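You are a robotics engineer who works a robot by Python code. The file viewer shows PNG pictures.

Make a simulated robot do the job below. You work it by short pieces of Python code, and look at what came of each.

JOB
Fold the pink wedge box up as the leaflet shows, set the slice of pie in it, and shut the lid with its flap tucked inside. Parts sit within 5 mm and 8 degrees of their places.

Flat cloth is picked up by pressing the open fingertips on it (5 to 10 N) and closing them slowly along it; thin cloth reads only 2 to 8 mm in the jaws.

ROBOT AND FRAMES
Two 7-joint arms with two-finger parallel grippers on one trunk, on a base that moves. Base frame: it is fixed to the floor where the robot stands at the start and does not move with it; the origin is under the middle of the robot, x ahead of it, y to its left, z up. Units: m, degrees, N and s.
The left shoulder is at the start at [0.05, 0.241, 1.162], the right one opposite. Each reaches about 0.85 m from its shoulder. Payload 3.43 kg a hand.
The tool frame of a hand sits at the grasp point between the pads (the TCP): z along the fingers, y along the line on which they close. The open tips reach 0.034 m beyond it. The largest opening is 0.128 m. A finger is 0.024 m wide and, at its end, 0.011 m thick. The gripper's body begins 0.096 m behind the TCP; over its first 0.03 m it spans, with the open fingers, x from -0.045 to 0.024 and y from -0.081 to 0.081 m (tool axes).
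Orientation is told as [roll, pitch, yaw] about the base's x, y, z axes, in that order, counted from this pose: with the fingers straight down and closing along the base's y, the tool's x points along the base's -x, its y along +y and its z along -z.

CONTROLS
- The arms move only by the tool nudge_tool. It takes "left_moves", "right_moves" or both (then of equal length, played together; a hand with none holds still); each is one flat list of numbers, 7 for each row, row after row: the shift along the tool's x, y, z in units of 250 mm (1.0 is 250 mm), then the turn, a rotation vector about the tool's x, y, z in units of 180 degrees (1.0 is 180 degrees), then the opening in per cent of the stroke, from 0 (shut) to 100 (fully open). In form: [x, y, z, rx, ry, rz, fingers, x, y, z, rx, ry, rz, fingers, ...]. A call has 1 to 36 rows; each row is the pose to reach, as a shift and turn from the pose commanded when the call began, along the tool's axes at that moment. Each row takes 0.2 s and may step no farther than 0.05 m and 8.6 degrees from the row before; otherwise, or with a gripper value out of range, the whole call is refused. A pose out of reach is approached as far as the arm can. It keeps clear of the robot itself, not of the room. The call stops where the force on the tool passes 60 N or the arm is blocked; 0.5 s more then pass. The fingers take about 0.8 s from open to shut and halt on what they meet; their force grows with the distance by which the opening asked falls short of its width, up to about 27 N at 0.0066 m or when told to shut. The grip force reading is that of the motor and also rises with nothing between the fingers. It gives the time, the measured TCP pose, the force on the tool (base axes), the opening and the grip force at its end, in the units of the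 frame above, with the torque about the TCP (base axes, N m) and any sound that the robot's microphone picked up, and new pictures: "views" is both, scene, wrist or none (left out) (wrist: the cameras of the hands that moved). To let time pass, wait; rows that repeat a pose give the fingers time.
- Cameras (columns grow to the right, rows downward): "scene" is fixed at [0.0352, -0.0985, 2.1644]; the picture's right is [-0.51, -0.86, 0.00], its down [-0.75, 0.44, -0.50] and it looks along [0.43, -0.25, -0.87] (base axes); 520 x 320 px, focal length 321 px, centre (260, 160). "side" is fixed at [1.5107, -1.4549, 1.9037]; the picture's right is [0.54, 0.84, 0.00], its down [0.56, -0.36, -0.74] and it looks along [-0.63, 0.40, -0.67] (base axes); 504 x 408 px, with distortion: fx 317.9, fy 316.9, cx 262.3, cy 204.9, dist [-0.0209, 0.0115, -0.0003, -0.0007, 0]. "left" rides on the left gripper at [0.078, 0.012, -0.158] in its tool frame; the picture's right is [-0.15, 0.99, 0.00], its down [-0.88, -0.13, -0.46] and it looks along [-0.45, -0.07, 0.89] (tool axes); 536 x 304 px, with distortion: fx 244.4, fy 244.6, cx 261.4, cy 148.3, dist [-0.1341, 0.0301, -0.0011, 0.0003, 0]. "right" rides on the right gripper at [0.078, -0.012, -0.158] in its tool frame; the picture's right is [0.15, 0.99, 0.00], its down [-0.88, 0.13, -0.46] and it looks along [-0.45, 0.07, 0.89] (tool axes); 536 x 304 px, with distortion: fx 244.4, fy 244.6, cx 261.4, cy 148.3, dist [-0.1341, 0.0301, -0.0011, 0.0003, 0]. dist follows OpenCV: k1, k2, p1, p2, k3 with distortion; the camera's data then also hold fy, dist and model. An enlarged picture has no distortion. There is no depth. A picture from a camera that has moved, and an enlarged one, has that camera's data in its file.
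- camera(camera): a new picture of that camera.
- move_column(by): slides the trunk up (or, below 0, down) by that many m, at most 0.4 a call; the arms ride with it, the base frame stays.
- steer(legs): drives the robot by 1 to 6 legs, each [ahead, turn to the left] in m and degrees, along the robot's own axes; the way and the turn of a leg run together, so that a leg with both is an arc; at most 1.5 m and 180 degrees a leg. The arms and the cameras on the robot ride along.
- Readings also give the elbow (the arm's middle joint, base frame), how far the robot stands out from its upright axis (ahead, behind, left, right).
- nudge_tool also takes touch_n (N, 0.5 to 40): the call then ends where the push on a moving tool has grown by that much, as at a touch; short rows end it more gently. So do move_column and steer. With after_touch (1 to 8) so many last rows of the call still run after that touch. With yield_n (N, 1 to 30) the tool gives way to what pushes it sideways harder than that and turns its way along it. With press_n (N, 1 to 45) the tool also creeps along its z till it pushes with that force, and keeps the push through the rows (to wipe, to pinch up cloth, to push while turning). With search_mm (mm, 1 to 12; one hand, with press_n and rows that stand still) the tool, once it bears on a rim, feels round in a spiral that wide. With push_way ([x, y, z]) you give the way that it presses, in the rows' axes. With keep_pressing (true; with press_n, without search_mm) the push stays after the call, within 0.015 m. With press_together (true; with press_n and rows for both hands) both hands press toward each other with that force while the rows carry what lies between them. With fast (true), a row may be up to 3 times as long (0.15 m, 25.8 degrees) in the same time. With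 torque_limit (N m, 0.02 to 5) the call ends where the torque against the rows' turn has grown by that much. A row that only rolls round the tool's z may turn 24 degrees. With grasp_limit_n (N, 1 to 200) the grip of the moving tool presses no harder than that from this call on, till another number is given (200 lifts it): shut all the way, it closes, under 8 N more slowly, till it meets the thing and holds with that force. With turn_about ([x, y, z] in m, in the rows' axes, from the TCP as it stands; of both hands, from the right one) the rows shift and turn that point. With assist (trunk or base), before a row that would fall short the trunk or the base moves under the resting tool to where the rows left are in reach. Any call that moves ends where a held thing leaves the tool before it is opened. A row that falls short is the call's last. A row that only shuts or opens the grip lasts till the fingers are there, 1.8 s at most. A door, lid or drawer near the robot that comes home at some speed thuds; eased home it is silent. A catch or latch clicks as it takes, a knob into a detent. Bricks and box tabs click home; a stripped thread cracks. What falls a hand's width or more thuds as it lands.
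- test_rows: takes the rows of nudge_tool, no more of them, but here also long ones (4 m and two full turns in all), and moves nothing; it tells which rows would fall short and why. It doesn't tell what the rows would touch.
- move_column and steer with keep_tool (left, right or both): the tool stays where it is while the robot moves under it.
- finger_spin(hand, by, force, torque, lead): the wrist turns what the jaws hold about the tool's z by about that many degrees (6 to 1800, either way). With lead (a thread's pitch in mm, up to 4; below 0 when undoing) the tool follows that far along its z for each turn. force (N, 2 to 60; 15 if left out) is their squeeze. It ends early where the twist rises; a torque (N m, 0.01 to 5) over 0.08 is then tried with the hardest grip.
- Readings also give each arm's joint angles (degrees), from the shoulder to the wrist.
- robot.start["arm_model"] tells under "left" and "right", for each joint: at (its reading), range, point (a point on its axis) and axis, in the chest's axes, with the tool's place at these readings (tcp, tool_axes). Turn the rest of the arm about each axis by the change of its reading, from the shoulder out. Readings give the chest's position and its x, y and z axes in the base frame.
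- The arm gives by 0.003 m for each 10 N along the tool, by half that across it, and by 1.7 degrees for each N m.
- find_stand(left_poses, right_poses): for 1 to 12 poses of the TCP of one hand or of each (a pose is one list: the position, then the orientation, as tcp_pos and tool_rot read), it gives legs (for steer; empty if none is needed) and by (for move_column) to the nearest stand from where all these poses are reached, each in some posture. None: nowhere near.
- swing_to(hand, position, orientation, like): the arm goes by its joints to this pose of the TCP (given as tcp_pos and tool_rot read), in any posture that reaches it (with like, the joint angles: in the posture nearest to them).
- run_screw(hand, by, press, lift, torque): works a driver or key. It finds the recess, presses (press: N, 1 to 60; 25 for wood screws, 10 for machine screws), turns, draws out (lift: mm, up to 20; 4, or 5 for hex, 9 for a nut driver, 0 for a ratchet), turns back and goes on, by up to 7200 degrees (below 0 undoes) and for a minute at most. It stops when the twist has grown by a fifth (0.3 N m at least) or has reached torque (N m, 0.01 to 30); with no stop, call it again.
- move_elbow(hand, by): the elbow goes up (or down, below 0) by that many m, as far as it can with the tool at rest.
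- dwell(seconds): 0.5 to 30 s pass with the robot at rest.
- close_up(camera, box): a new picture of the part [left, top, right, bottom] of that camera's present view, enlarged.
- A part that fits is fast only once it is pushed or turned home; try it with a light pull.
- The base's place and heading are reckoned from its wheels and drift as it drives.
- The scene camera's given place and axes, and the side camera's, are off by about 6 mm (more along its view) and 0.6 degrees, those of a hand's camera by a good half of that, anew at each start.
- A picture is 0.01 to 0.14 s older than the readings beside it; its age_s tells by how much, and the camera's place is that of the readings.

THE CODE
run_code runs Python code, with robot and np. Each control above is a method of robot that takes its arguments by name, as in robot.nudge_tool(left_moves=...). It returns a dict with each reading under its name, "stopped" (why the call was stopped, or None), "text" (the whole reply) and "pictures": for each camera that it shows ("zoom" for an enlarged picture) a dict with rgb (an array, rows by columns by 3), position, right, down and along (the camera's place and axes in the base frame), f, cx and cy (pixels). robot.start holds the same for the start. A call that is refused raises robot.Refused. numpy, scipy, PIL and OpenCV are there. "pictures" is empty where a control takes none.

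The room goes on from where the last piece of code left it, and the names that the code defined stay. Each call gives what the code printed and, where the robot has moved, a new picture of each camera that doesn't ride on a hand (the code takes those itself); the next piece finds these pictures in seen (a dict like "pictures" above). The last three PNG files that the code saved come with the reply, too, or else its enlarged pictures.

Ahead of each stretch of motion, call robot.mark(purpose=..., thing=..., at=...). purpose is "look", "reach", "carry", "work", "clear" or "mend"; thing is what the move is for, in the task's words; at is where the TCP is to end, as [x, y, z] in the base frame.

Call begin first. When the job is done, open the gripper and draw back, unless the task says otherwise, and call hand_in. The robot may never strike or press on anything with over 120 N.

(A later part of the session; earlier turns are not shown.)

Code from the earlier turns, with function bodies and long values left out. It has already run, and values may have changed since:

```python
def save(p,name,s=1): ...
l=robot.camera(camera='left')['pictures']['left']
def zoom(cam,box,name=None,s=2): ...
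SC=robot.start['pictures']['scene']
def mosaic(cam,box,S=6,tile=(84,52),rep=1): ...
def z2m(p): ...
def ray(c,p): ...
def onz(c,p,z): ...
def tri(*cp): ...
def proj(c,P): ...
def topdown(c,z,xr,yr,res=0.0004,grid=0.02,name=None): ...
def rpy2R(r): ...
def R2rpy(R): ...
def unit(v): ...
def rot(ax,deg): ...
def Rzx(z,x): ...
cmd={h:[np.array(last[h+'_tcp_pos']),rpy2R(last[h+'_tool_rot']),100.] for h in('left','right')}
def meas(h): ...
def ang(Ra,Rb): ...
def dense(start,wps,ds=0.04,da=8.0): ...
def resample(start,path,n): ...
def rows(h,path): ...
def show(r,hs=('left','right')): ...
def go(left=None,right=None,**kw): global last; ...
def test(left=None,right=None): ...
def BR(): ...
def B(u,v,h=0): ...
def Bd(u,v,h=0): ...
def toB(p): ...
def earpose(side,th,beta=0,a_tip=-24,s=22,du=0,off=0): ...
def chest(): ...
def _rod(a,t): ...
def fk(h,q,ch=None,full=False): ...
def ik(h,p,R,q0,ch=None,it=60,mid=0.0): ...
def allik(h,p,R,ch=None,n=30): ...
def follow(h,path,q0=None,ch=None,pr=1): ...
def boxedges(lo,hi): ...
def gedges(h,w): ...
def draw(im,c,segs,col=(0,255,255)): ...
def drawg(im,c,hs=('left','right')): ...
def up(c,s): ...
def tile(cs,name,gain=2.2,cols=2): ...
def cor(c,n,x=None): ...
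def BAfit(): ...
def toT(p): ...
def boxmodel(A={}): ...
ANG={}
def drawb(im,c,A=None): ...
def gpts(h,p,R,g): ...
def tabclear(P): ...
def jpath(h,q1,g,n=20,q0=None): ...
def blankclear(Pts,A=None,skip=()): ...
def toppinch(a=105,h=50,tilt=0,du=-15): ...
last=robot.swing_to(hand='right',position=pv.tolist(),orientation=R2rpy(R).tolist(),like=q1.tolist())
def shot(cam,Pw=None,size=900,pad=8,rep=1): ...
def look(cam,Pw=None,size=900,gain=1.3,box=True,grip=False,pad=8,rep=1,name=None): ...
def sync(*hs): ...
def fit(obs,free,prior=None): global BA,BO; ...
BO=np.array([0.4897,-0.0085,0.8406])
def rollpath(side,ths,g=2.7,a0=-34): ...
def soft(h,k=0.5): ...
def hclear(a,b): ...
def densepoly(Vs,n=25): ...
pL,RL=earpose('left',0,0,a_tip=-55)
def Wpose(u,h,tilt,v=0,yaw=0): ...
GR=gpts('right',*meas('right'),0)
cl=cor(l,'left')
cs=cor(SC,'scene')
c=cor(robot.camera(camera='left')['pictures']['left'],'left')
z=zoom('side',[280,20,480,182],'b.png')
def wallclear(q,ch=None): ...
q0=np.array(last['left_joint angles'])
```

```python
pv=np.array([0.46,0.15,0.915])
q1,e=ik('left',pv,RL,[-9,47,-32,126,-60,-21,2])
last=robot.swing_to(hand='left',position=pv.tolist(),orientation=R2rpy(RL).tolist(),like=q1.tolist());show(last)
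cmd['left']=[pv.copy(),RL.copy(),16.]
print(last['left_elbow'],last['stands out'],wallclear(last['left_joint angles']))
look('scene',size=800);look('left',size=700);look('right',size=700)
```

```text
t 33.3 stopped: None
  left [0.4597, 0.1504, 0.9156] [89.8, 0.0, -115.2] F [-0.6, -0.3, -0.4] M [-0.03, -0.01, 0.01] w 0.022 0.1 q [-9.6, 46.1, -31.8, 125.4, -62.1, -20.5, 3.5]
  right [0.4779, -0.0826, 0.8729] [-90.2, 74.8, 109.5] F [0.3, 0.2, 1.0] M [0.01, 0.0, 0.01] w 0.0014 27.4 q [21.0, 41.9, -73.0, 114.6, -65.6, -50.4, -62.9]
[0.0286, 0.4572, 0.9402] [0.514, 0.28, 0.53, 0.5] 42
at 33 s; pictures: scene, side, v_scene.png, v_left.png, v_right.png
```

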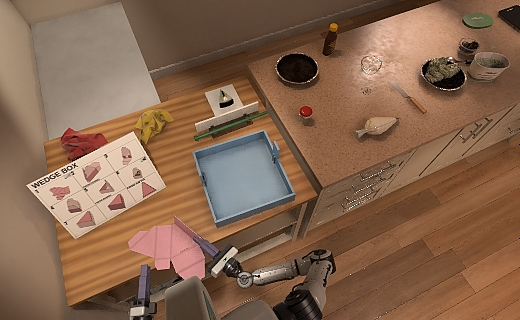

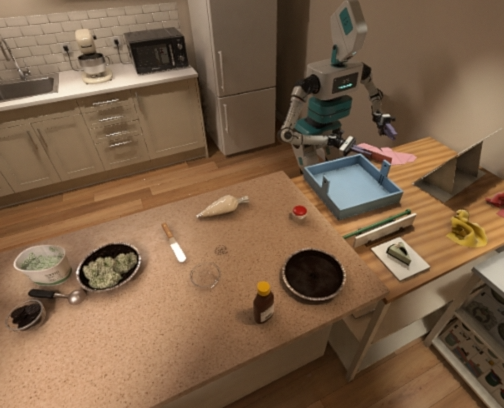

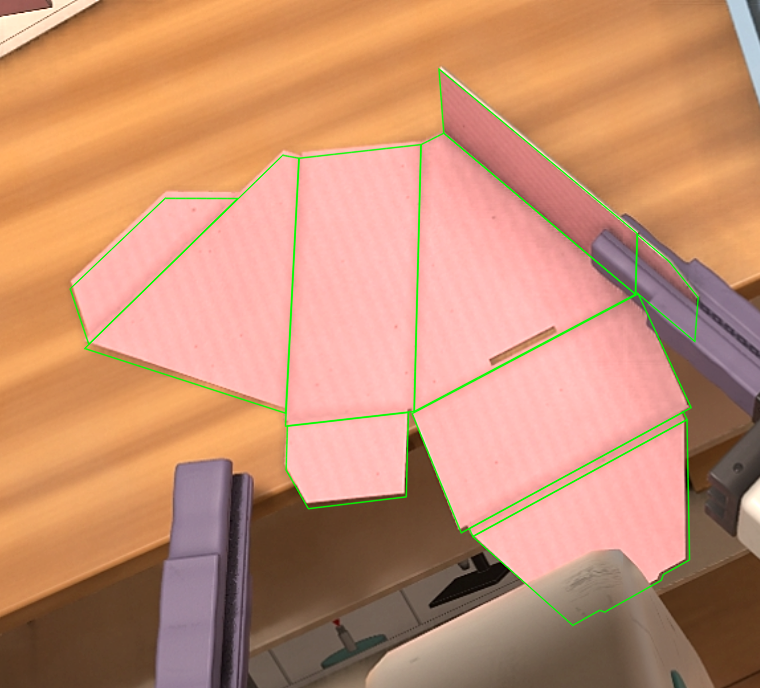

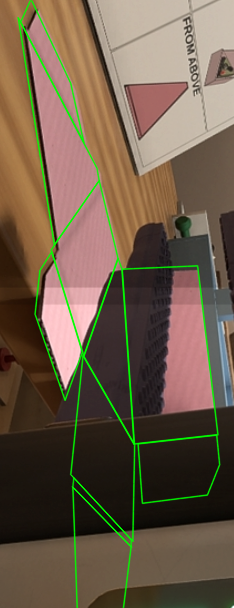

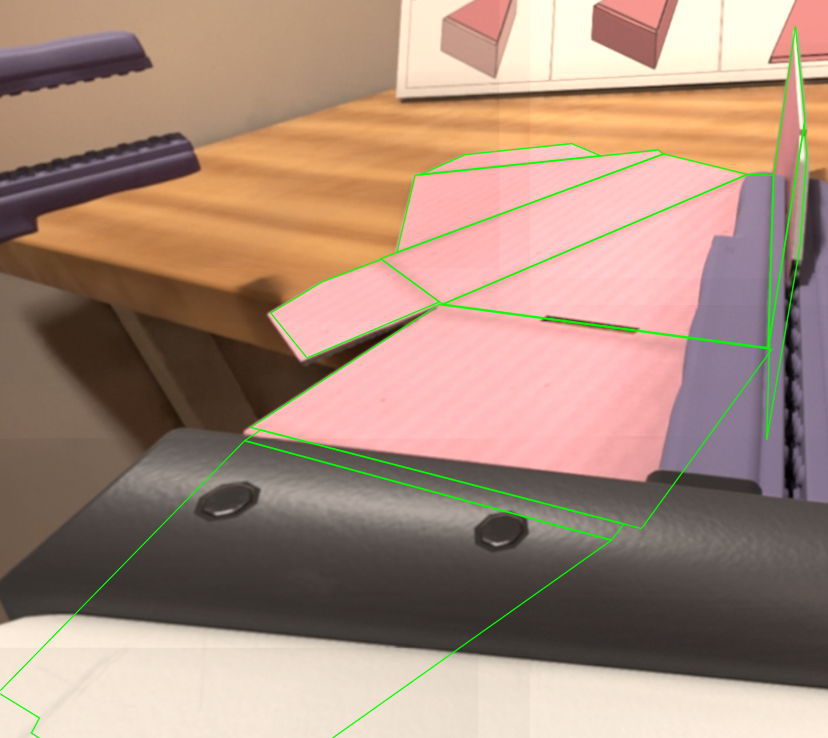

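```python
BO[0]+=0.0006;BO[2]=0.8408
for a in(-34,-31,-28,-26): print(a,tabclear(gpts('left',*earpose('left',0,0,a_tip=a),3)))
pL,RL=earpose('left',0,0,a_tip=-52);pg,_=earpose('left',0,0,a_tip=-29)
path=dense(cmd['left'],[(pL+[0.006,0.004,0.042],RL,16),(pL+[0,0,0.012],RL,16),(pL+RL[:,2]*0.003,RL,16),(pg-RL[:,2]*.006,RL,11),(pg,RL,6),(pg,RL,2.7)])
for w in path: G=gpts('left',*w);print(round(tabclear(G)),blankclear(G))
test(left=path)
go(left=path[:3]);print(last['left_elbow'],last['stands out'],wallclear(last['left_joint angles']))
if wallclear(last['left_joint angles'])>15:
    go(left=path[3:]);print(last['left_elbow'],last['stands out'],wallclear(last['left_joint angles']))
look('right',[B(-60,70),B(10,50,30),B(10,140,20),B(-50,130,-20)],size=600)
```

```text
-34 10.14450980853887
-31 7.295715331560043
-28 4.446920854581272
-26 2.5477245365953642
38 (36.9, 'eL')
30 (21.7, 'eL')
27 (10.2, 'eL')
24 (12.5, 'eL')
11 (7.0, 'eL')
5 (3.8, 'eL')
5 (1.7, 'eL')
every row is in reach
t 34.4 stopped: None
  left [0.4261, 0.1072, 0.8527] [89.9, 0.0, -115.3] F [0.6, -0.5, -0.8] M [0.0, -0.03, 0.02] w 0.022 0.1 q [-16.3, 34.4, -34.9, 117.6, -91.9, -19.0, 19.5]
  > left joints allow a turn about the tool's z of: [250.0, -150.0]
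  err left [ 0.8036 -1.6913 -0.1   ] 0.17
[-0.0095, 0.4076, 0.9071] [0.514, 0.28, 0.478, 0.5] 97
t 36.4 stopped: None
  left [0.4457, 0.0982, 0.8396] [90.0, 0.1, -115.1] F [-1.4, 0.6, -0.3] M [-0.01, 0.0, 0.03] w 0.0037 0.1 q [-11.9, 31.5, -36.3, 112.5, -93.7, -18.2, 21.5]
  > left joints allow a turn about the tool's z of: [250.0, -150.0]
  err left [-0.4128 -0.9099 -1.2   ] 0.12
[0.0131, 0.3933, 0.8931] [0.514, 0.28, 0.464, 0.5] 108
at 36 s; pictures: scene, side, v_right.png
```

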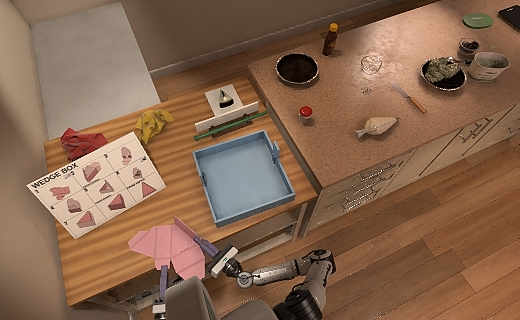

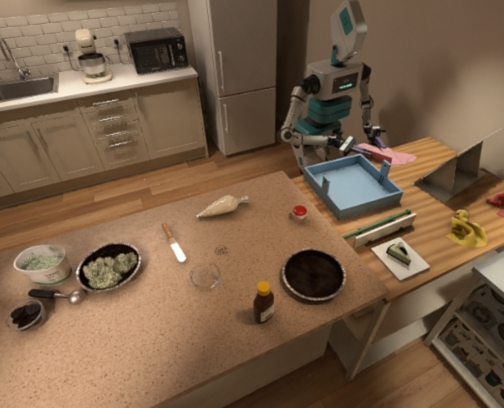

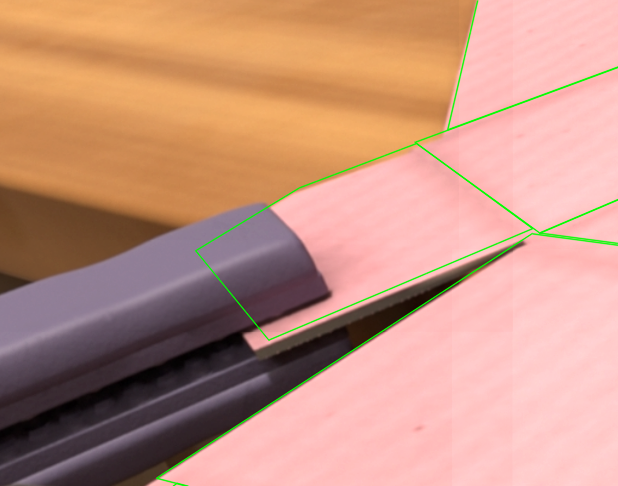

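```python
soft('left',0.7);soft('right',0.5)
d=Bd(-0.007,0);BO=BO+d
pg,RL=earpose('left',0,0,a_tip=-29,s=44);print(tabclear(gpts('left',pg,RL,3)))
pr_=cmd['right'][0]+d
go(left=dense(cmd['left'],[(pg+[0,0,0.0003],RL,2.7,3)]),right=dense(cmd['right'],[(pr_,cmd['right'][1],0,3)]))
look('right',[B(-60,70),B(10,50,30),B(10,140,20),B(-50,130,-20)],size=600)
ths=[4,10]+list(range(17,137,7))+[140]
pathL=[earpose('left',t,0,a_tip=-29,s=44)+(0,) for t in ths]
tr=lambda t:float(np.interp(t,[108,140],[75,58]))
pathR=[earpose('right',tr(t),0,a_tip=20,s=34)+(0,) for t in ths]
for t,a,b in list(zip(ths,pathL,pathR))[-6:]:
    Ga,Gb=gpts('left',*a),gpts('right',*b);A={'wL':t,'wR':tr(t)}
    print(t,blankclear(Ga,A,('wL','eL')),round(tabclear(Ga)),hclear(Ga,Gb),blankclear(Gb,A,('wR','eR')),round(tabclear(Gb)))
test(left=pathL,right=pathR);follow('left',pathL,pr=5)
```

```text
5.480188672355755
t 37.5 stopped: None
  left [0.4488, 0.1186, 0.8426] [90.0, 0.1, -115.2] F [0.1, -0.8, -0.1] M [-0.01, 0.02, -0.02] w 0.0037 0.0 q [-11.9, 35.6, -35.6, 113.1, -95.5, -18.8, 26.9]
  right [0.4712, -0.0815, 0.8735] [-90.1, 74.7, 109.6] F [0.0, -0.1, 0.2] M [0.02, -0.04, 0.01] w 0.0014 27.1 q [20.3, 42.0, -73.2, 115.4, -65.9, -51.0, -63.4]
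  > left joints allow a turn about the tool's z of: [250.0, -140.0]
  > right joints allow a turn about the tool's z of: [340.0, -120.0]
  err left [ 0.3239 -0.7349  1.5   ] 0.1
  err right [0.4582 0.7036 0.3293] 0.26
108 (24.8, 'sp') 40 109 (21.8, 'back') 15
115 (21.2, 'sp') 39 105 (21.7, 'back') 14
122 (17.4, 'inn') 38 101 (21.7, 'back') 12
129 (13.4, 'inn') 36 98 (21.6, 'back') 11
136 (9.3, 'inn') 35 96 (21.5, 'back') 9
140 (6.9, 'inn') 35 95 (21.5, 'back') 8
every row is in reach
0 [-12.  36. -35. 113. -95. -19.  23.] err 0.0000 elbow [0.01 0.41 0.91]
5 [-13.  35. -34. 118. -81. -18. -27.] err 0.0000 elbow [0.01 0.41 0.9 ]
10 [ -7.  39. -44. 122. -73. -27. -69.] err 0.0000 elbow [0.03 0.42 0.91]
15 [  -1.   39.  -54.  122.  -72.  -35. -105.] err 0.0000 elbow [0.06 0.42 0.91]
20 [   3.   38.  -62.  119.  -75.  -41. -134.] err 0.0000 elbow [0.07 0.42 0.91]
at 37 s; pictures: scene, side, v_right.png
```

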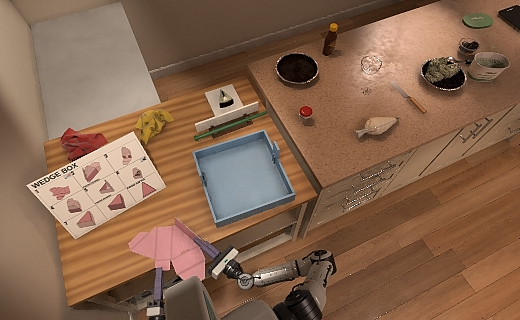

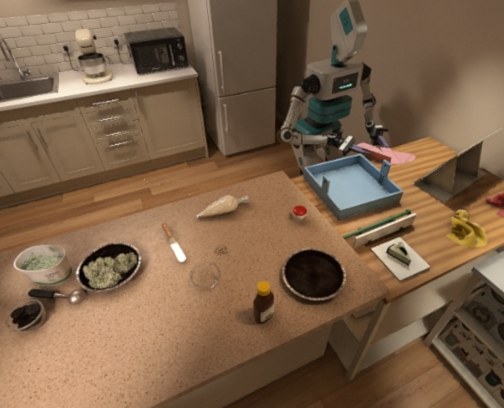

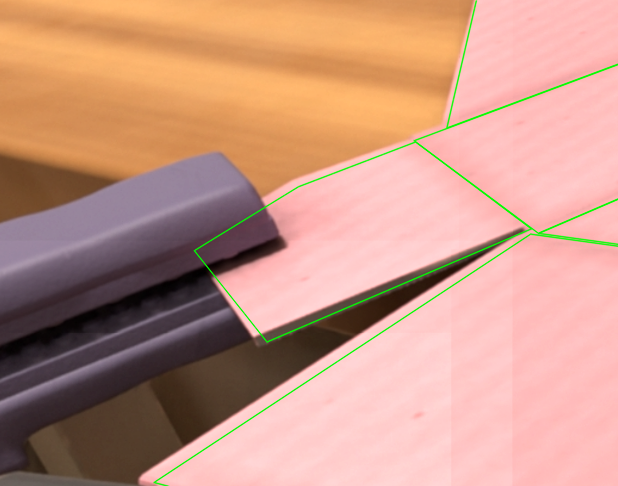

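```python
soft('left',0.4)
robot.mark(purpose='work',thing="wedge box's left side wall",at=pathL[-1][0].tolist())
go(left=[(cmd['left'][0],cmd['left'][1],0)])
k=ths.index(108)+1
go(left=pathL[:k]);show(last,['right']);print(wallclear(last['left_joint angles']))
ANG['wL']=108
look('scene',size=700);look('left',size=700);look('right',size=700)
```

```text
t 38.0 stopped: None
  left [0.4488, 0.1187, 0.8427] [90.0, 0.1, -115.2] F [-0.6, 0.3, -1.1] M [0.02, 0.0, -0.01] w 0.001 26.9 q [-11.9, 35.5, -35.5, 113.1, -95.5, -18.8, 26.9]
  > left_mean force: [0.11, 0.05, 0.16]
  > right_mean force: [0.34, -0.02, 0.24]
  > left joints allow a turn about the tool's z of: [250.0, -140.0]
  err left [ 0.1944 -0.3409  1.    ] 0.06
t 41.6 stopped: None
  left [0.4243, 0.0684, 0.8835] [-92.2, 72.0, 62.5] F [-0.7, -0.7, 2.0] M [-0.19, -0.26, -0.1] w 0.001 27.3 q [-3.5, 37.9, -51.6, 121.7, -74.2, -32.9, -104.0]
  > left joints allow a turn about the tool's z of: [70.0, -300.0]
  err left [0.3188 1.1937 0.8535] 0.72
t 41.6 stopped: None
  right [0.4711, -0.0817, 0.8739] [-89.6, 74.9, 110.1] F [1.5, 0.2, -0.3] M [0.01, 0.04, 0.0] w 0.0014 27.0 q [20.3, 42.1, -73.2, 115.6, -65.6, -51.0, -63.6]
  > left joints allow a turn about the tool's z of: [70.0, -300.0]
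78
at 42 s; pictures: scene, side, v_scene.png, v_left.png, v_right.png
```

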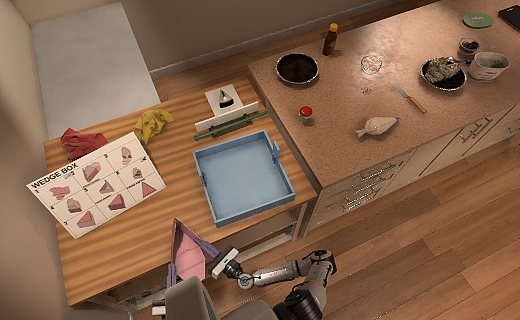

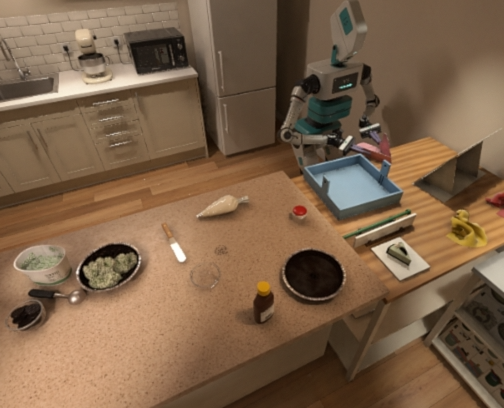

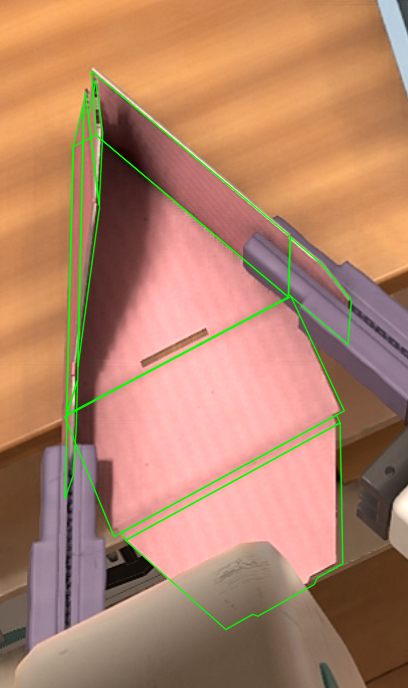

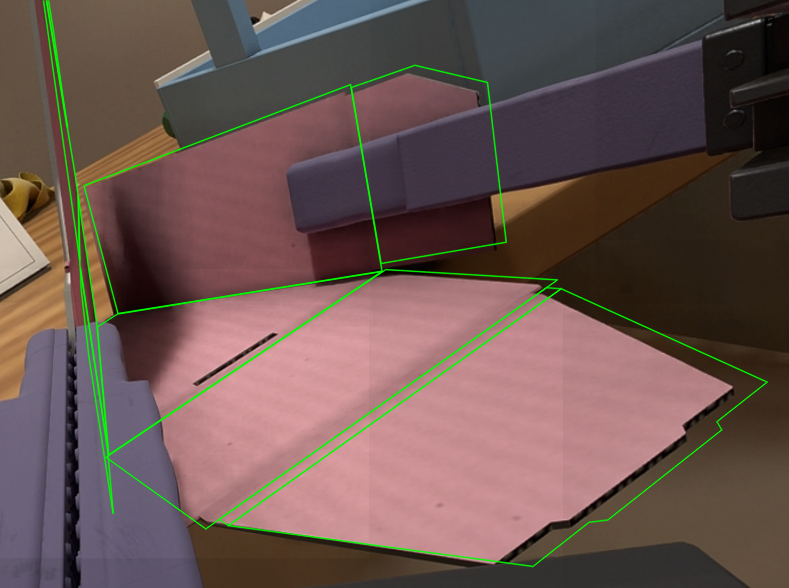

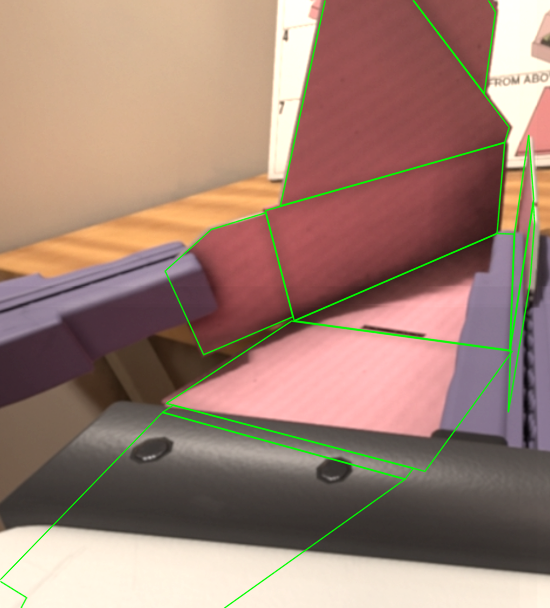

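```python
go(left=pathL[k:]+[pathL[-1]]*3,right=pathR[k:]+[pathR[-1]]*3)
ANG['wL']=140;ANG['wR']=58
look('scene',size=700);look('right',size=700)
```

```text
t 43.2 stopped: None
  left [0.4144, 0.0496, 0.8693] [-90.5, 40.3, 64.4] F [-1.7, -0.3, 2.0] M [-0.24, -0.08, -0.15] w 0.001 26.8 q [-0.4, 36.8, -58.2, 119.3, -76.7, -37.5, -134.0]
  right [0.476, -0.0918, 0.8691] [-89.7, 57.8, 110.2] F [1.2, -0.2, -0.5] M [-0.03, -0.01, 0.07] w 0.0014 27.4 q [19.0, 43.1, -71.1, 114.8, -66.9, -48.8, -44.9]
  > left_mean force: [-0.91, -0.03, 1.74]
  > right_mean force: [0.97, -0.24, -0.37]
  > left joints allow a turn about the tool's z of: [40.0, -190.0]
  > right joints allow a turn about the tool's z of: [360.0, -140.0]
  err left [-1.0292  0.5937  0.2173] 0.5
  err right [ 1.6661 -0.9193 -0.5336] 0.27
at 43 s; pictures: scene, side, v_scene.png, v_right.png
```

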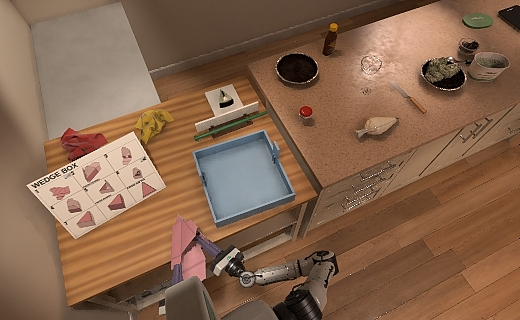

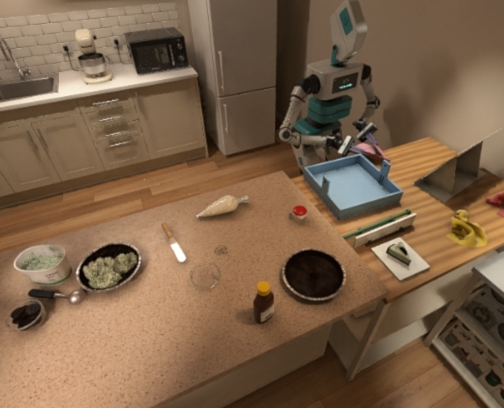

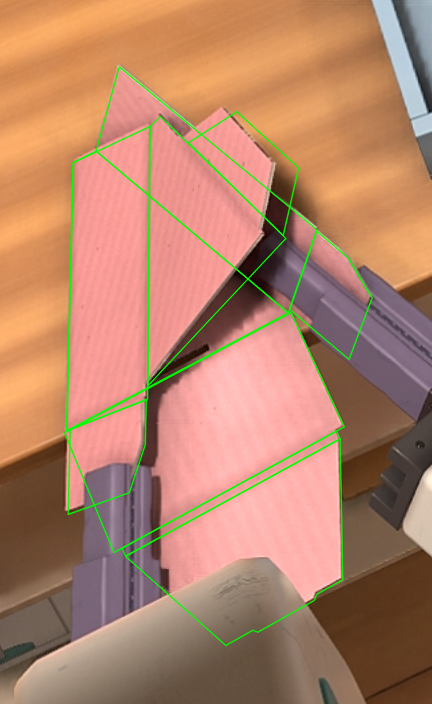

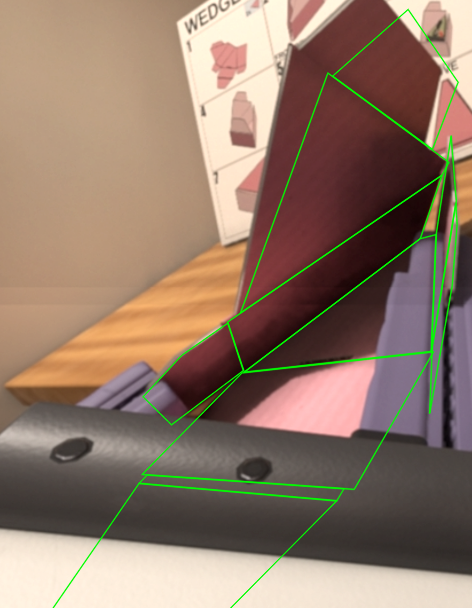

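```python
ths=[133,125,117,109,101,93,85,79]
pathL=[earpose('left',t,0,a_tip=-29,s=44)+(0,) for t in ths]+[earpose('left',77,0,a_tip=-29,s=44)+(19,)]
pathR=[earpose('right',float(np.interp(t,[85,105,133],[82,75,60])),0,a_tip=20,s=34)+(0,) for t in ths+[77]]
go(left=pathL,right=pathR)
ANG['wL']=76;ANG['wR']=82
look('scene',size=700);look('left',size=700);look('right',size=700)
def earfold(side,th=86,s=27):
    W=[]
    def P(a,m0,w): return earpose(side,th,0,a_tip=a,s=s,off=m0-w/2)+(w/1.28,)
    W+=[P(-49,6,24),P(-49,-14,24),P(-42,-21,24),P(-34,-18,24)]
    for e in(10,30,50,70,88): W.append(P(-33*np.cos(np.radians(e))-.7,33*np.sin(np.radians(e))-11,24.5))
    for e in(105,120,135): m0=22*np.sin(np.radians(e))+.8;W.append(P(-22*np.cos(np.radians(e)),m0,m0+1.5))
    return W
for w in earfold('left'): G=gpts('left',*w);print(toB(w[0]+w[1][:,2]*.034).round(),round(w[2]),blankclear(G,skip=('eL','wL')),round(tabclear(G)))
```

```text
t 45.6 stopped: None
  left [0.4328, 0.088, 0.8837] [89.6, 76.6, -115.7] F [-0.7, 0.5, -0.5] M [0.01, 0.0, 0.0] w 0.0238 0.1 q [-7.1, 38.6, -44.3, 122.2, -72.0, -27.3, -73.4]
  right [0.4704, -0.0787, 0.8752] [-89.5, 82.0, 110.5] F [0.5, -0.9, 0.1] M [0.01, -0.01, -0.02] w 0.0014 27.2 q [21.8, 42.0, -75.0, 115.8, -65.1, -52.1, -70.8]
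  > left joints allow a turn about the tool's z of: [110.0, -350.0]
  > right joints allow a turn about the tool's z of: [340.0, -110.0]
  err left [-1.1731 -0.4704  0.0277] 0.43
  err right [ 0.6169 -0.3009  0.7309] 0.07
[-42.  87.  27.] 19 (16.4, 'back') 35
[-35. 106.  25.] 19 (25.9, 'back') 29
[-25. 109.  25.] 19 (28.8, 'back') 20
[-19. 103.  25.] 19 (24.0, 'back') 15
[-23.  92.  26.] 19 (16.9, 'back') 18
[-24.  80.  26.] 19 (15.8, 'back') 18
[-20.  69.  27.] 19 (15.7, 'back') 16
[-13.  60.  27.] 19 (15.4, 'back') 13
[-5. 54. 28.] 19 (15.0, 'back') 13
[ 2. 51. 28.] 18 (15.0, 'back') 13
[ 7. 50. 28.] 17 (13.3, 'inn') 13
[12. 50. 27.] 14 (11.6, 'inn') 13
at 46 s; pictures: scene, side, v_scene.png, v_left.png, v_right.png
```

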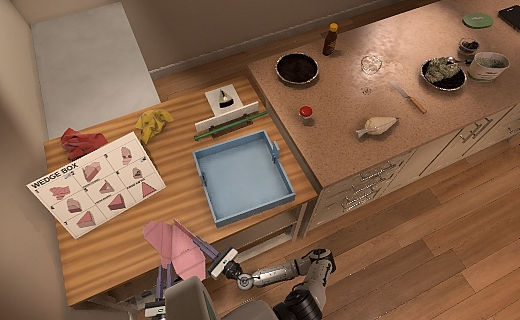

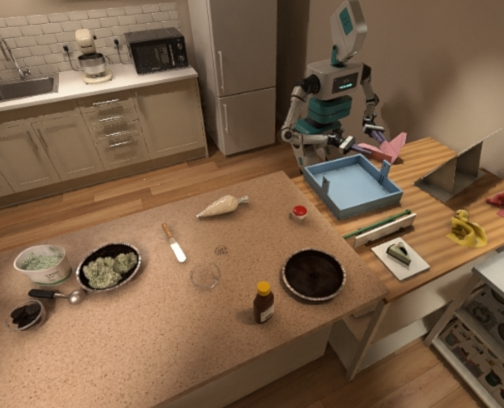

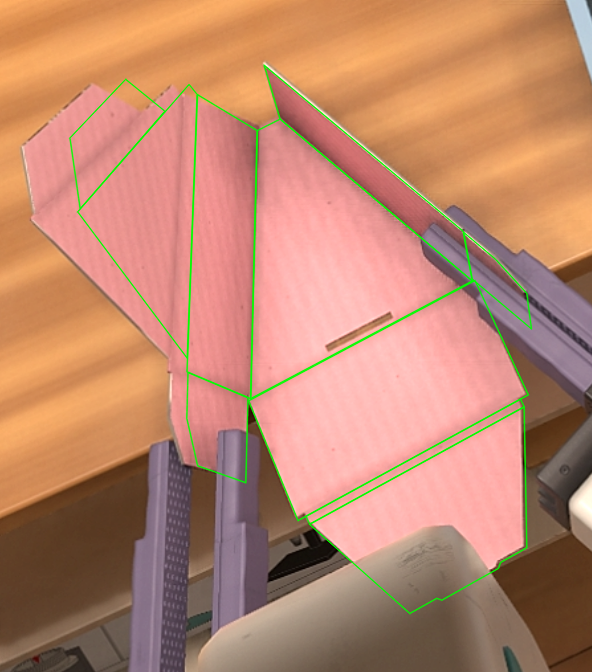

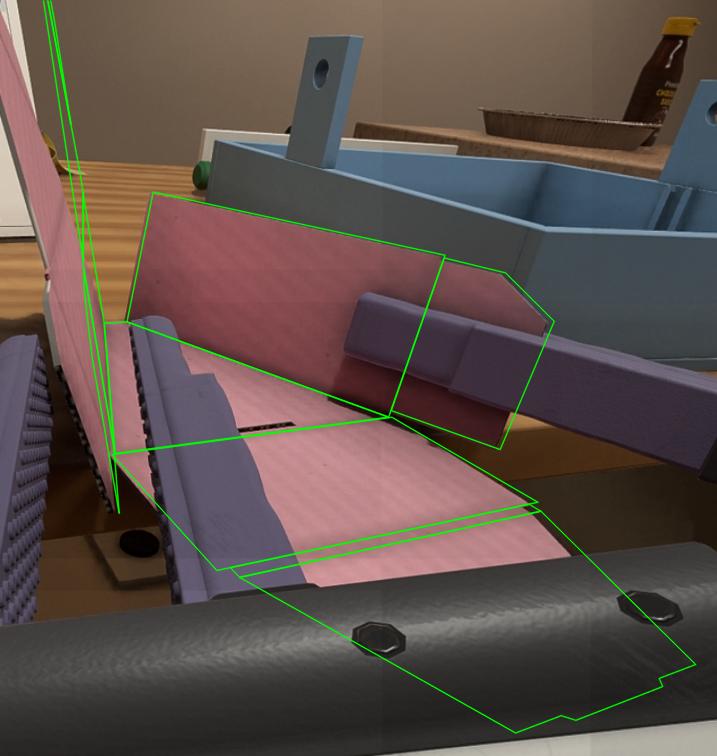

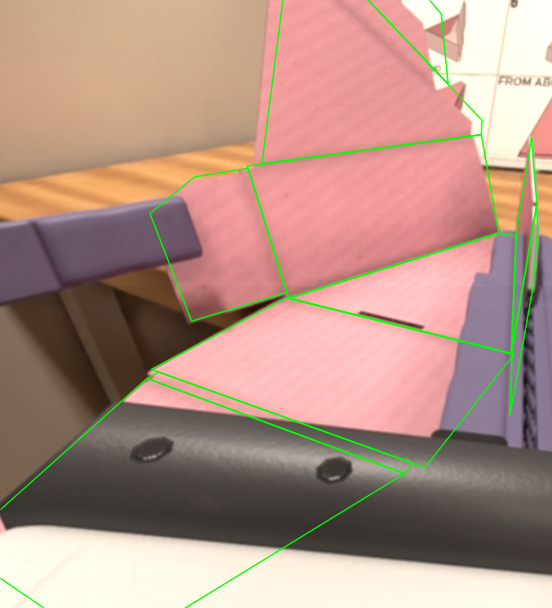

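```python
fit([('scene','lid',3,(32,218)),('scene','wL',3,(168,372)),('scene','lid',2,(172,87)),('scene','flap',2,(93,85)),('left','wL',3,(46,279))],['wL','lid'])
def earfold(side,th0,th=86,s=27):
    W=[]
    def P(a,m0,w,t): return earpose(side,t,0,a_tip=a,s=s,off=m0-w/2)+(w/1.28,)
    W+=[P(-48,8,24,th0),P(-50,-12,24,th0),P(-43,-21,24,th0),P(-34,-18,24,th0)]
    for e in(10,30,50,70,88): W.append(P(-32*np.cos(np.radians(e))-.7,32*np.sin(np.radians(e))-11,24.5,np.interp(e,[0,70],[th0,th])))
    for e in(105,120,135): m0=22*np.sin(np.radians(e))+.8;W.append(P(-22*np.cos(np.radians(e)),m0,m0+1.5,th))
    return W
soft('left',0.5)
W=earfold('left',70)
robot.mark(purpose='work',thing="wedge box's left ear",at=W[-1][0].tolist())
go(left=dense(cmd['left'],W));show(last,['right'])
ANG.update(wL=85,eL=135)
look('scene',size=700);look('left',size=700);look('right',size=700)
```

```text
BO [ 0.484  -0.0082  0.8408] BA -2.57 T [[-14.4  -0.6  -1.2]] {'wR': 82.0, 'eR': 0.0, 'wL': 67.0, 'lid': 2.0} res [ 1.   1.5  0.1  1.6 -1.4  0.8 -0.5  0.9  1.2 -1.6]
t 48.5 stopped: None
  left [0.4668, 0.0564, 0.8678] [90.0, 86.3, -115.2] F [-0.6, 0.9, -0.4] M [-0.02, 0.02, 0.0] w 0.0179 0.3 q [-0.7, 30.6, -46.7, 113.8, -70.1, -25.8, -86.2]
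  > left joints allow a turn about the tool's z of: [100.0, -280.0]
  err left [-0.9395  0.8387 -0.4524] 0.3
t 48.5 stopped: None
  right [0.4709, -0.0788, 0.8752] [-89.7, 82.0, 110.0] F [1.3, -1.1, -0.8] M [0.01, -0.04, -0.2] w 0.0014 27.1 q [21.8, 41.8, -74.9, 115.7, -64.9, -52.4, -71.1]
  > left joints allow a turn about the tool's z of: [100.0, -280.0]
at 49 s; pictures: scene, side, v_scene.png, v_left.png, v_right.png
```

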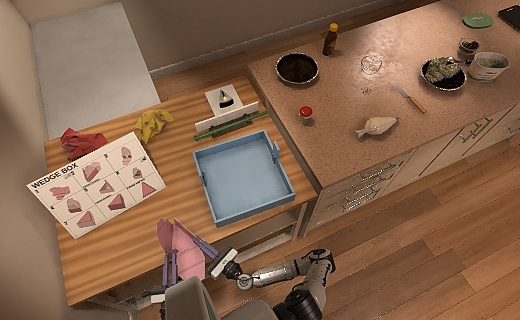

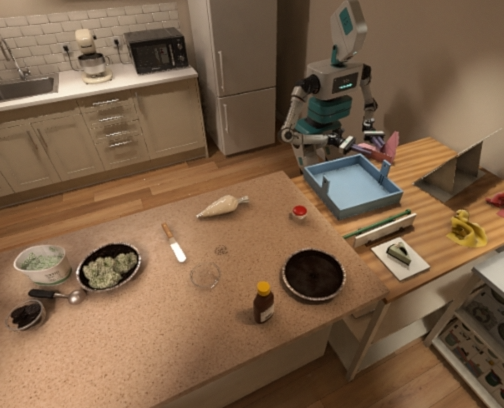

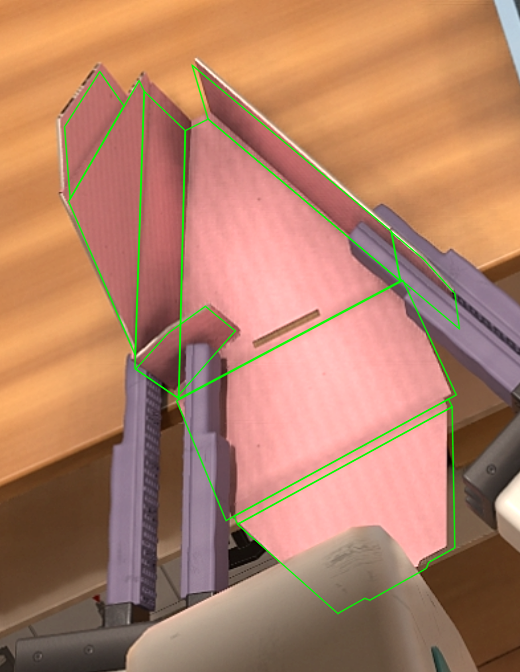

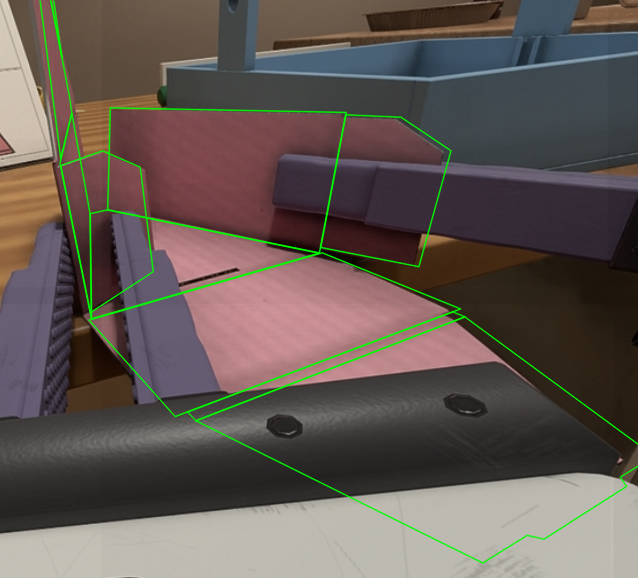

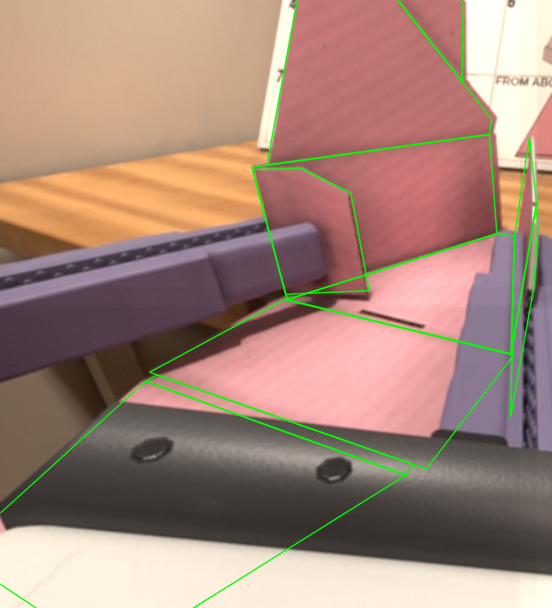

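```python
w1=earpose('left',86,0,a_tip=20,s=27,off=5);w2=earpose('left',86,0,a_tip=21,s=27,off=3)
go(left=[w1+(10,),w2+(6,),w2+(0,)],grasp_limit_n=6);show(last,['right'])
ANG.update(eL=157,lid=0)
look('scene',size=700);look('left',[B(0,70),B(0,30,70),B(60,70,70),B(60,20)],size=600,box=False,gain=2)
```

```text
t 49.7 stopped: None
  left [0.4746, 0.0583, 0.8687] [91.5, 86.1, -113.8] F [-1.5, 0.9, 0.5] M [-0.01, -0.04, -0.06] w 0.0042 4.5 q [0.1, 30.6, -46.2, 113.0, -69.7, -25.2, -85.7]
  > left joints allow a turn about the tool's z of: [100.0, -290.0]
  err left [0.055  1.0558 0.7565] 0.19
t 49.7 stopped: None
  right [0.4707, -0.0789, 0.875] [-89.2, 81.9, 110.6] F [0.7, -0.5, 0.2] M [-0.03, -0.03, -0.08] w 0.0014 26.5 q [21.8, 42.0, -74.9, 115.8, -65.0, -52.2, -70.9]
  > left joints allow a turn about the tool's z of: [100.0, -290.0]
at 50 s; pictures: scene, side, v_scene.png, v_left.png
```

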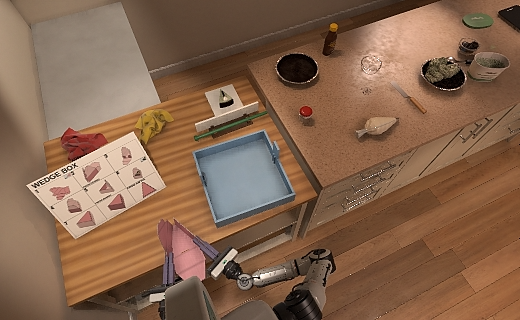

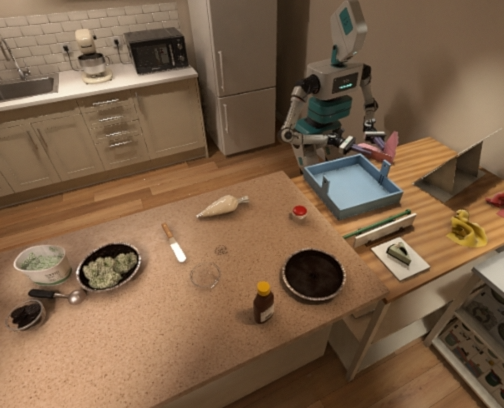

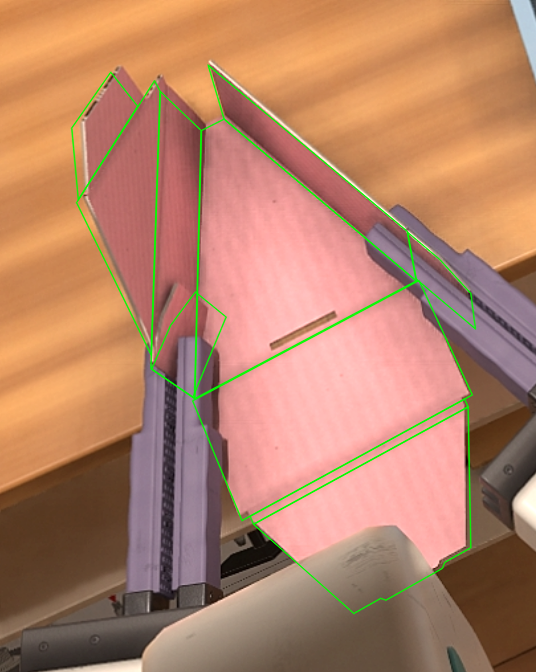

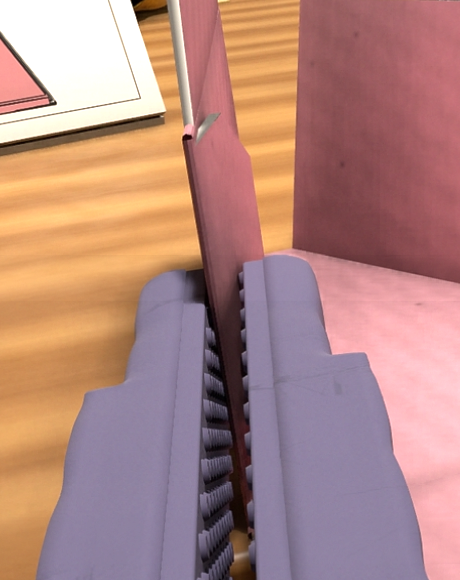

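```python
soft('left',0.5);soft('right',0.5)
wl=earpose('left',86,0,a_tip=21,s=27,off=2)
W=earfold('right',74)
robot.mark(purpose='work',thing="wedge box's right ear",at=W[-1][0].tolist())
go(left=[wl+(0,)],grasp_limit_n=14)
W0=[earpose('right',80,0,a_tip=20,s=34)+(10,),earpose('right',76,0,a_tip=14,s=33)+(19,),earpose('right',74,0,a_tip=-15,s=30,off=-2)+(19,)]
go(right=dense(cmd['right'],W0+W[:3]));show(last,['left'])
ANG.update(wR=75,eL=175,wL=86)
look('scene',size=700);look('left',size=700)
```

```text
t 50.1 stopped: None
  left [0.4746, 0.0579, 0.8685] [92.9, 86.1, -112.6] F [-2.3, 2.9, 2.6] M [-0.03, -0.06, -0.28] w 0.0035 27.4 q [0.1, 30.6, -46.1, 112.8, -70.2, -24.8, -85.2]
  > left joints allow a turn about the tool's z of: [100.0, -290.0]
  err left [-0.3692 -0.2471  0.6263] 0.39
t 51.7 stopped: None
  right [0.4232, -0.1335, 0.8583] [-89.5, 74.1, 110.7] F [0.0, -0.4, 0.3] M [0.03, -0.02, -0.01] w 0.0245 0.1 q [13.5, 52.9, -74.6, 120.0, -76.7, -53.0, -52.2]
  > right joints allow a turn about the tool's z of: [230.0, -120.0]
  err right [ 0.8114 -1.1721  0.642 ] 0.25
t 51.7 stopped: None
  left [0.4772, 0.0592, 0.8682] [95.2, 86.0, -110.0] F [-1.0, 0.9, 2.8] M [-0.04, -0.04, -0.04] w 0.0037 13.1 q [0.1, 30.2, -46.0, 112.5, -70.7, -25.1, -85.0]
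  > right joints allow a turn about the tool's z of: [230.0, -120.0]
at 52 s; pictures: scene, side, v_scene.png, v_left.png
```

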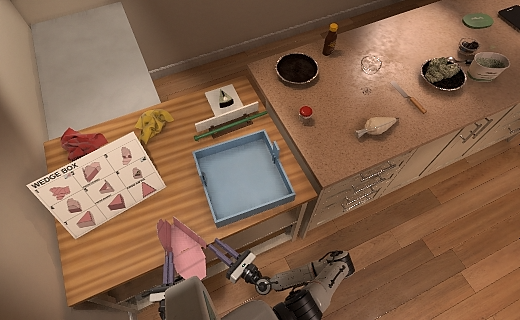

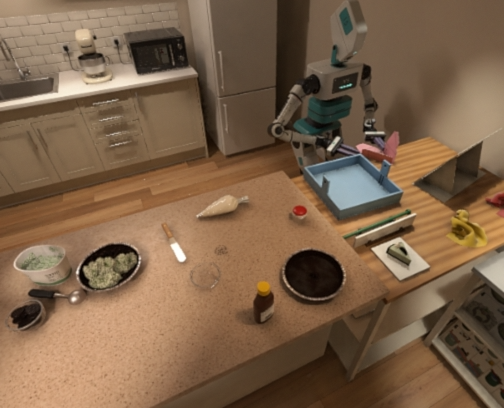

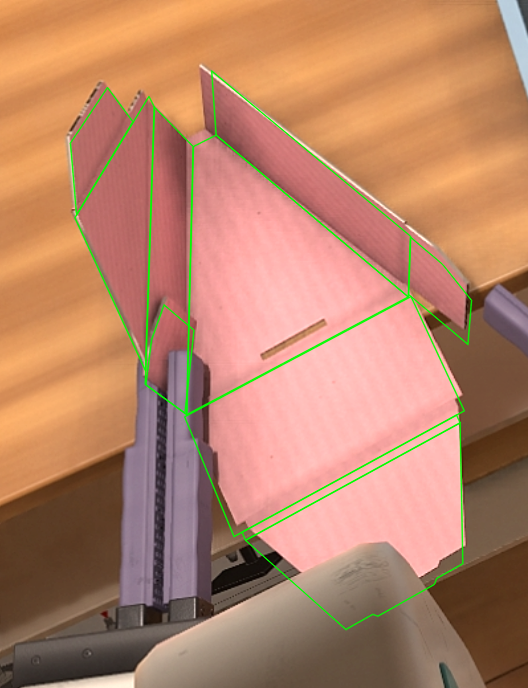

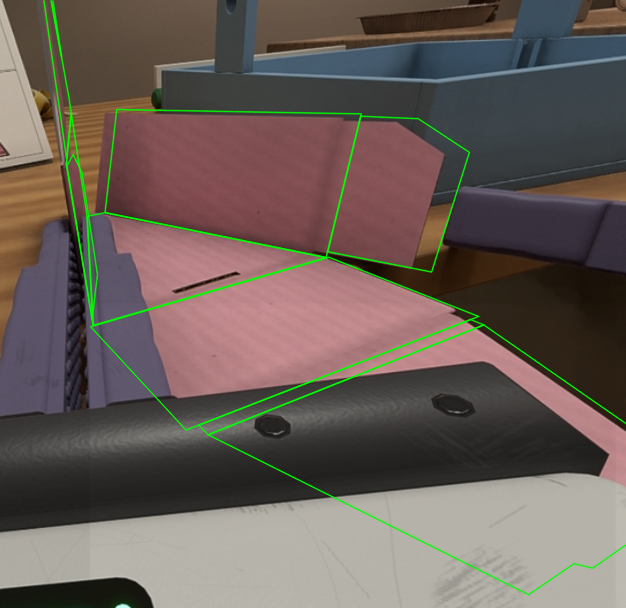

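```python
fit([('scene','wR',2,(200,65)),('scene','wR',3,(406,221)),('scene','back',1,(462,396)),('scene','back',2,(238,524)),('scene','inn',1,(465,546)),('scene','eR',1,(464,329)),('left','wR',3,(343,118)),('left','eR',1,(413,266)),('left','back',1,(455,311)),('left','wR',2,(106,113))],['x','y','yaw','wR'])
W=earfold('right',75)
w1=earpose('right',86,0,a_tip=20,s=27,off=5);w2=earpose('right',86,0,a_tip=21,s=27,off=2)
soft('right',0.4)
go(right=dense(cmd['right'],W[3:]+[w1+(10,),w2+(5,),w2+(0,)]),grasp_limit_n=6);show(last,['left'])
ANG.update(wR=86,eR=175)
look('scene',size=700);look('left',size=700)
```

```text
BO [ 0.4894 -0.008   0.8408] BA -0.41 T [[-9.1  0.3 -1.2]] {'wR': 73.2, 'eR': 0.0, 'wL': 86.0, 'lid': 0.0, 'eL': 175.0} res [-0.3 -0.9 -0.6 -0.7 -0.5 -0.6 -1.4  2.2  0.1  0.1 -0.8 -0.2  0.9 -2.3  0.3 -0.7  1.7 -1.9  0.  -1.9]
t 59.3 stopped: None
  right [0.4785, -0.0769, 0.8674] [-89.2, 86.4, 112.7] F [-1.5, -4.9, 0.3] M [-0.07, -0.03, -0.15] w 0.0109 4.0 q [22.5, 42.1, -74.6, 113.5, -66.4, -48.8, -72.4]
  > right joints allow a turn about the tool's z of: [360.0, -110.0]
  err right [ 1.6    -3.1212 -0.4737] 0.49
t 59.3 stopped: None
  left [0.4772, 0.0598, 0.8681] [96.7, 86.3, -107.3] F [2.6, 5.7, 2.8] M [0.07, -0.14, 0.33] w 0.0036 14.3 q [-0.1, 29.9, -46.0, 112.6, -70.7, -25.9, -85.6]
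  > right joints allow a turn about the tool's z of: [360.0, -110.0]
at 60 s; pictures: scene, side, v_scene.png, v_left.png
```

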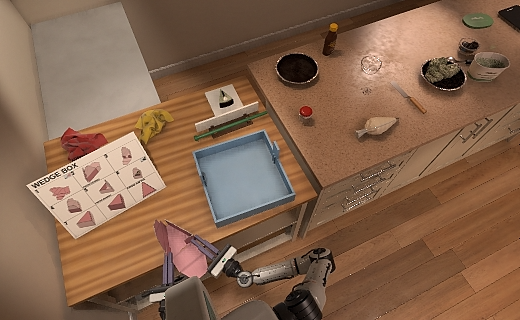

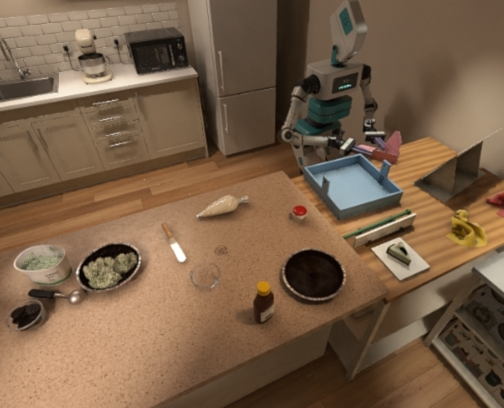

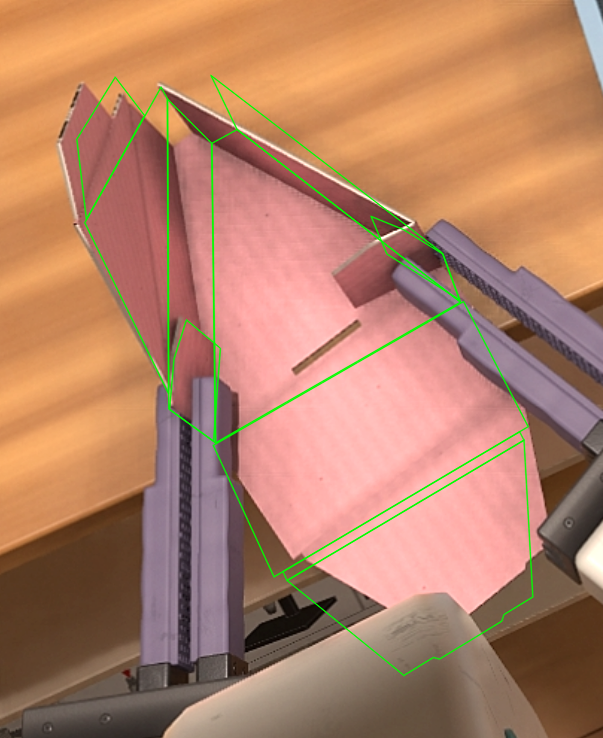

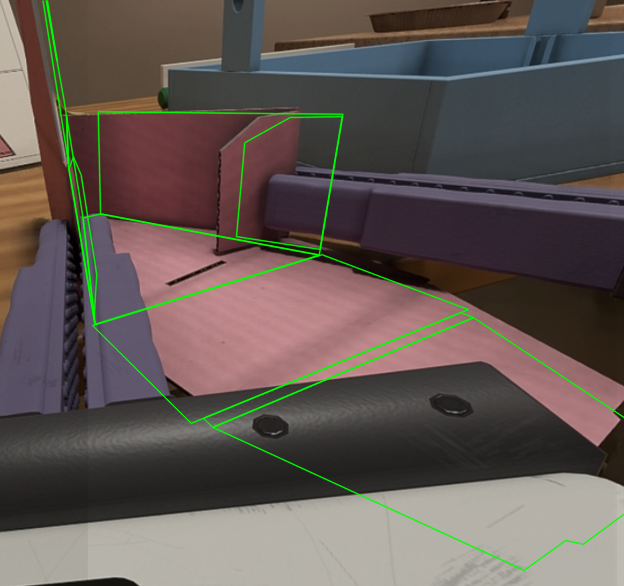

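```python
ANG['eR']=120
fit([('scene','wR',2,(158,84)),('scene','wR',3,(414,222)),('scene','back',1,(525,407)),('scene','back',2,(294,559)),('scene','eR',1,(358,308)),('scene','eR',2,(332,273)),('scene','base',1,(196,134)),('left','wR',3,(298,109)),('left','eR',1,(217,251)),('left','eR',2,(220,150)),('left','back',1,(467,293))],['x','y','yaw','wR','eR'])
def inwall(h,side=None):
    side=side or h;p,R=meas(h);t=toB(p+R[:,2]*.034);sg=1 if side=='left' else -1
    return np.round([t[0]*.923-(t[1]*sg-61)*.385,-t[0]*.385-(t[1]*sg-61)*.923,t[2]],1)
print(inwall('left'),inwall('right'))
look('right',[B(0,-80),B(-10,-20,70),B(60,-70,70),B(60,-20)],size=700,gain=1.6);look('scene',size=700)
```

```text
BO [ 0.4955 -0.0065  0.8408] BA 6.68 T [[-3.3  2.5 -1.2]] {'wR': 87.9, 'eR': 132.0, 'wL': 86.0, 'lid': 0.0, 'eL': 175.0} res [  3.5   1.4   3.1   4.8   0.5  -7.   -1.9   4.7  -2.2  -0.9   0.5  -0.2   0.7   1.7   5.9   1.7   0.5   1.    1.5   1.2 -10.9  -0.9]
[21.4  2.3 27.6] [ 7.9 -1.2 26.6]
at 62 s; pictures: v_right.png, v_scene.png
```

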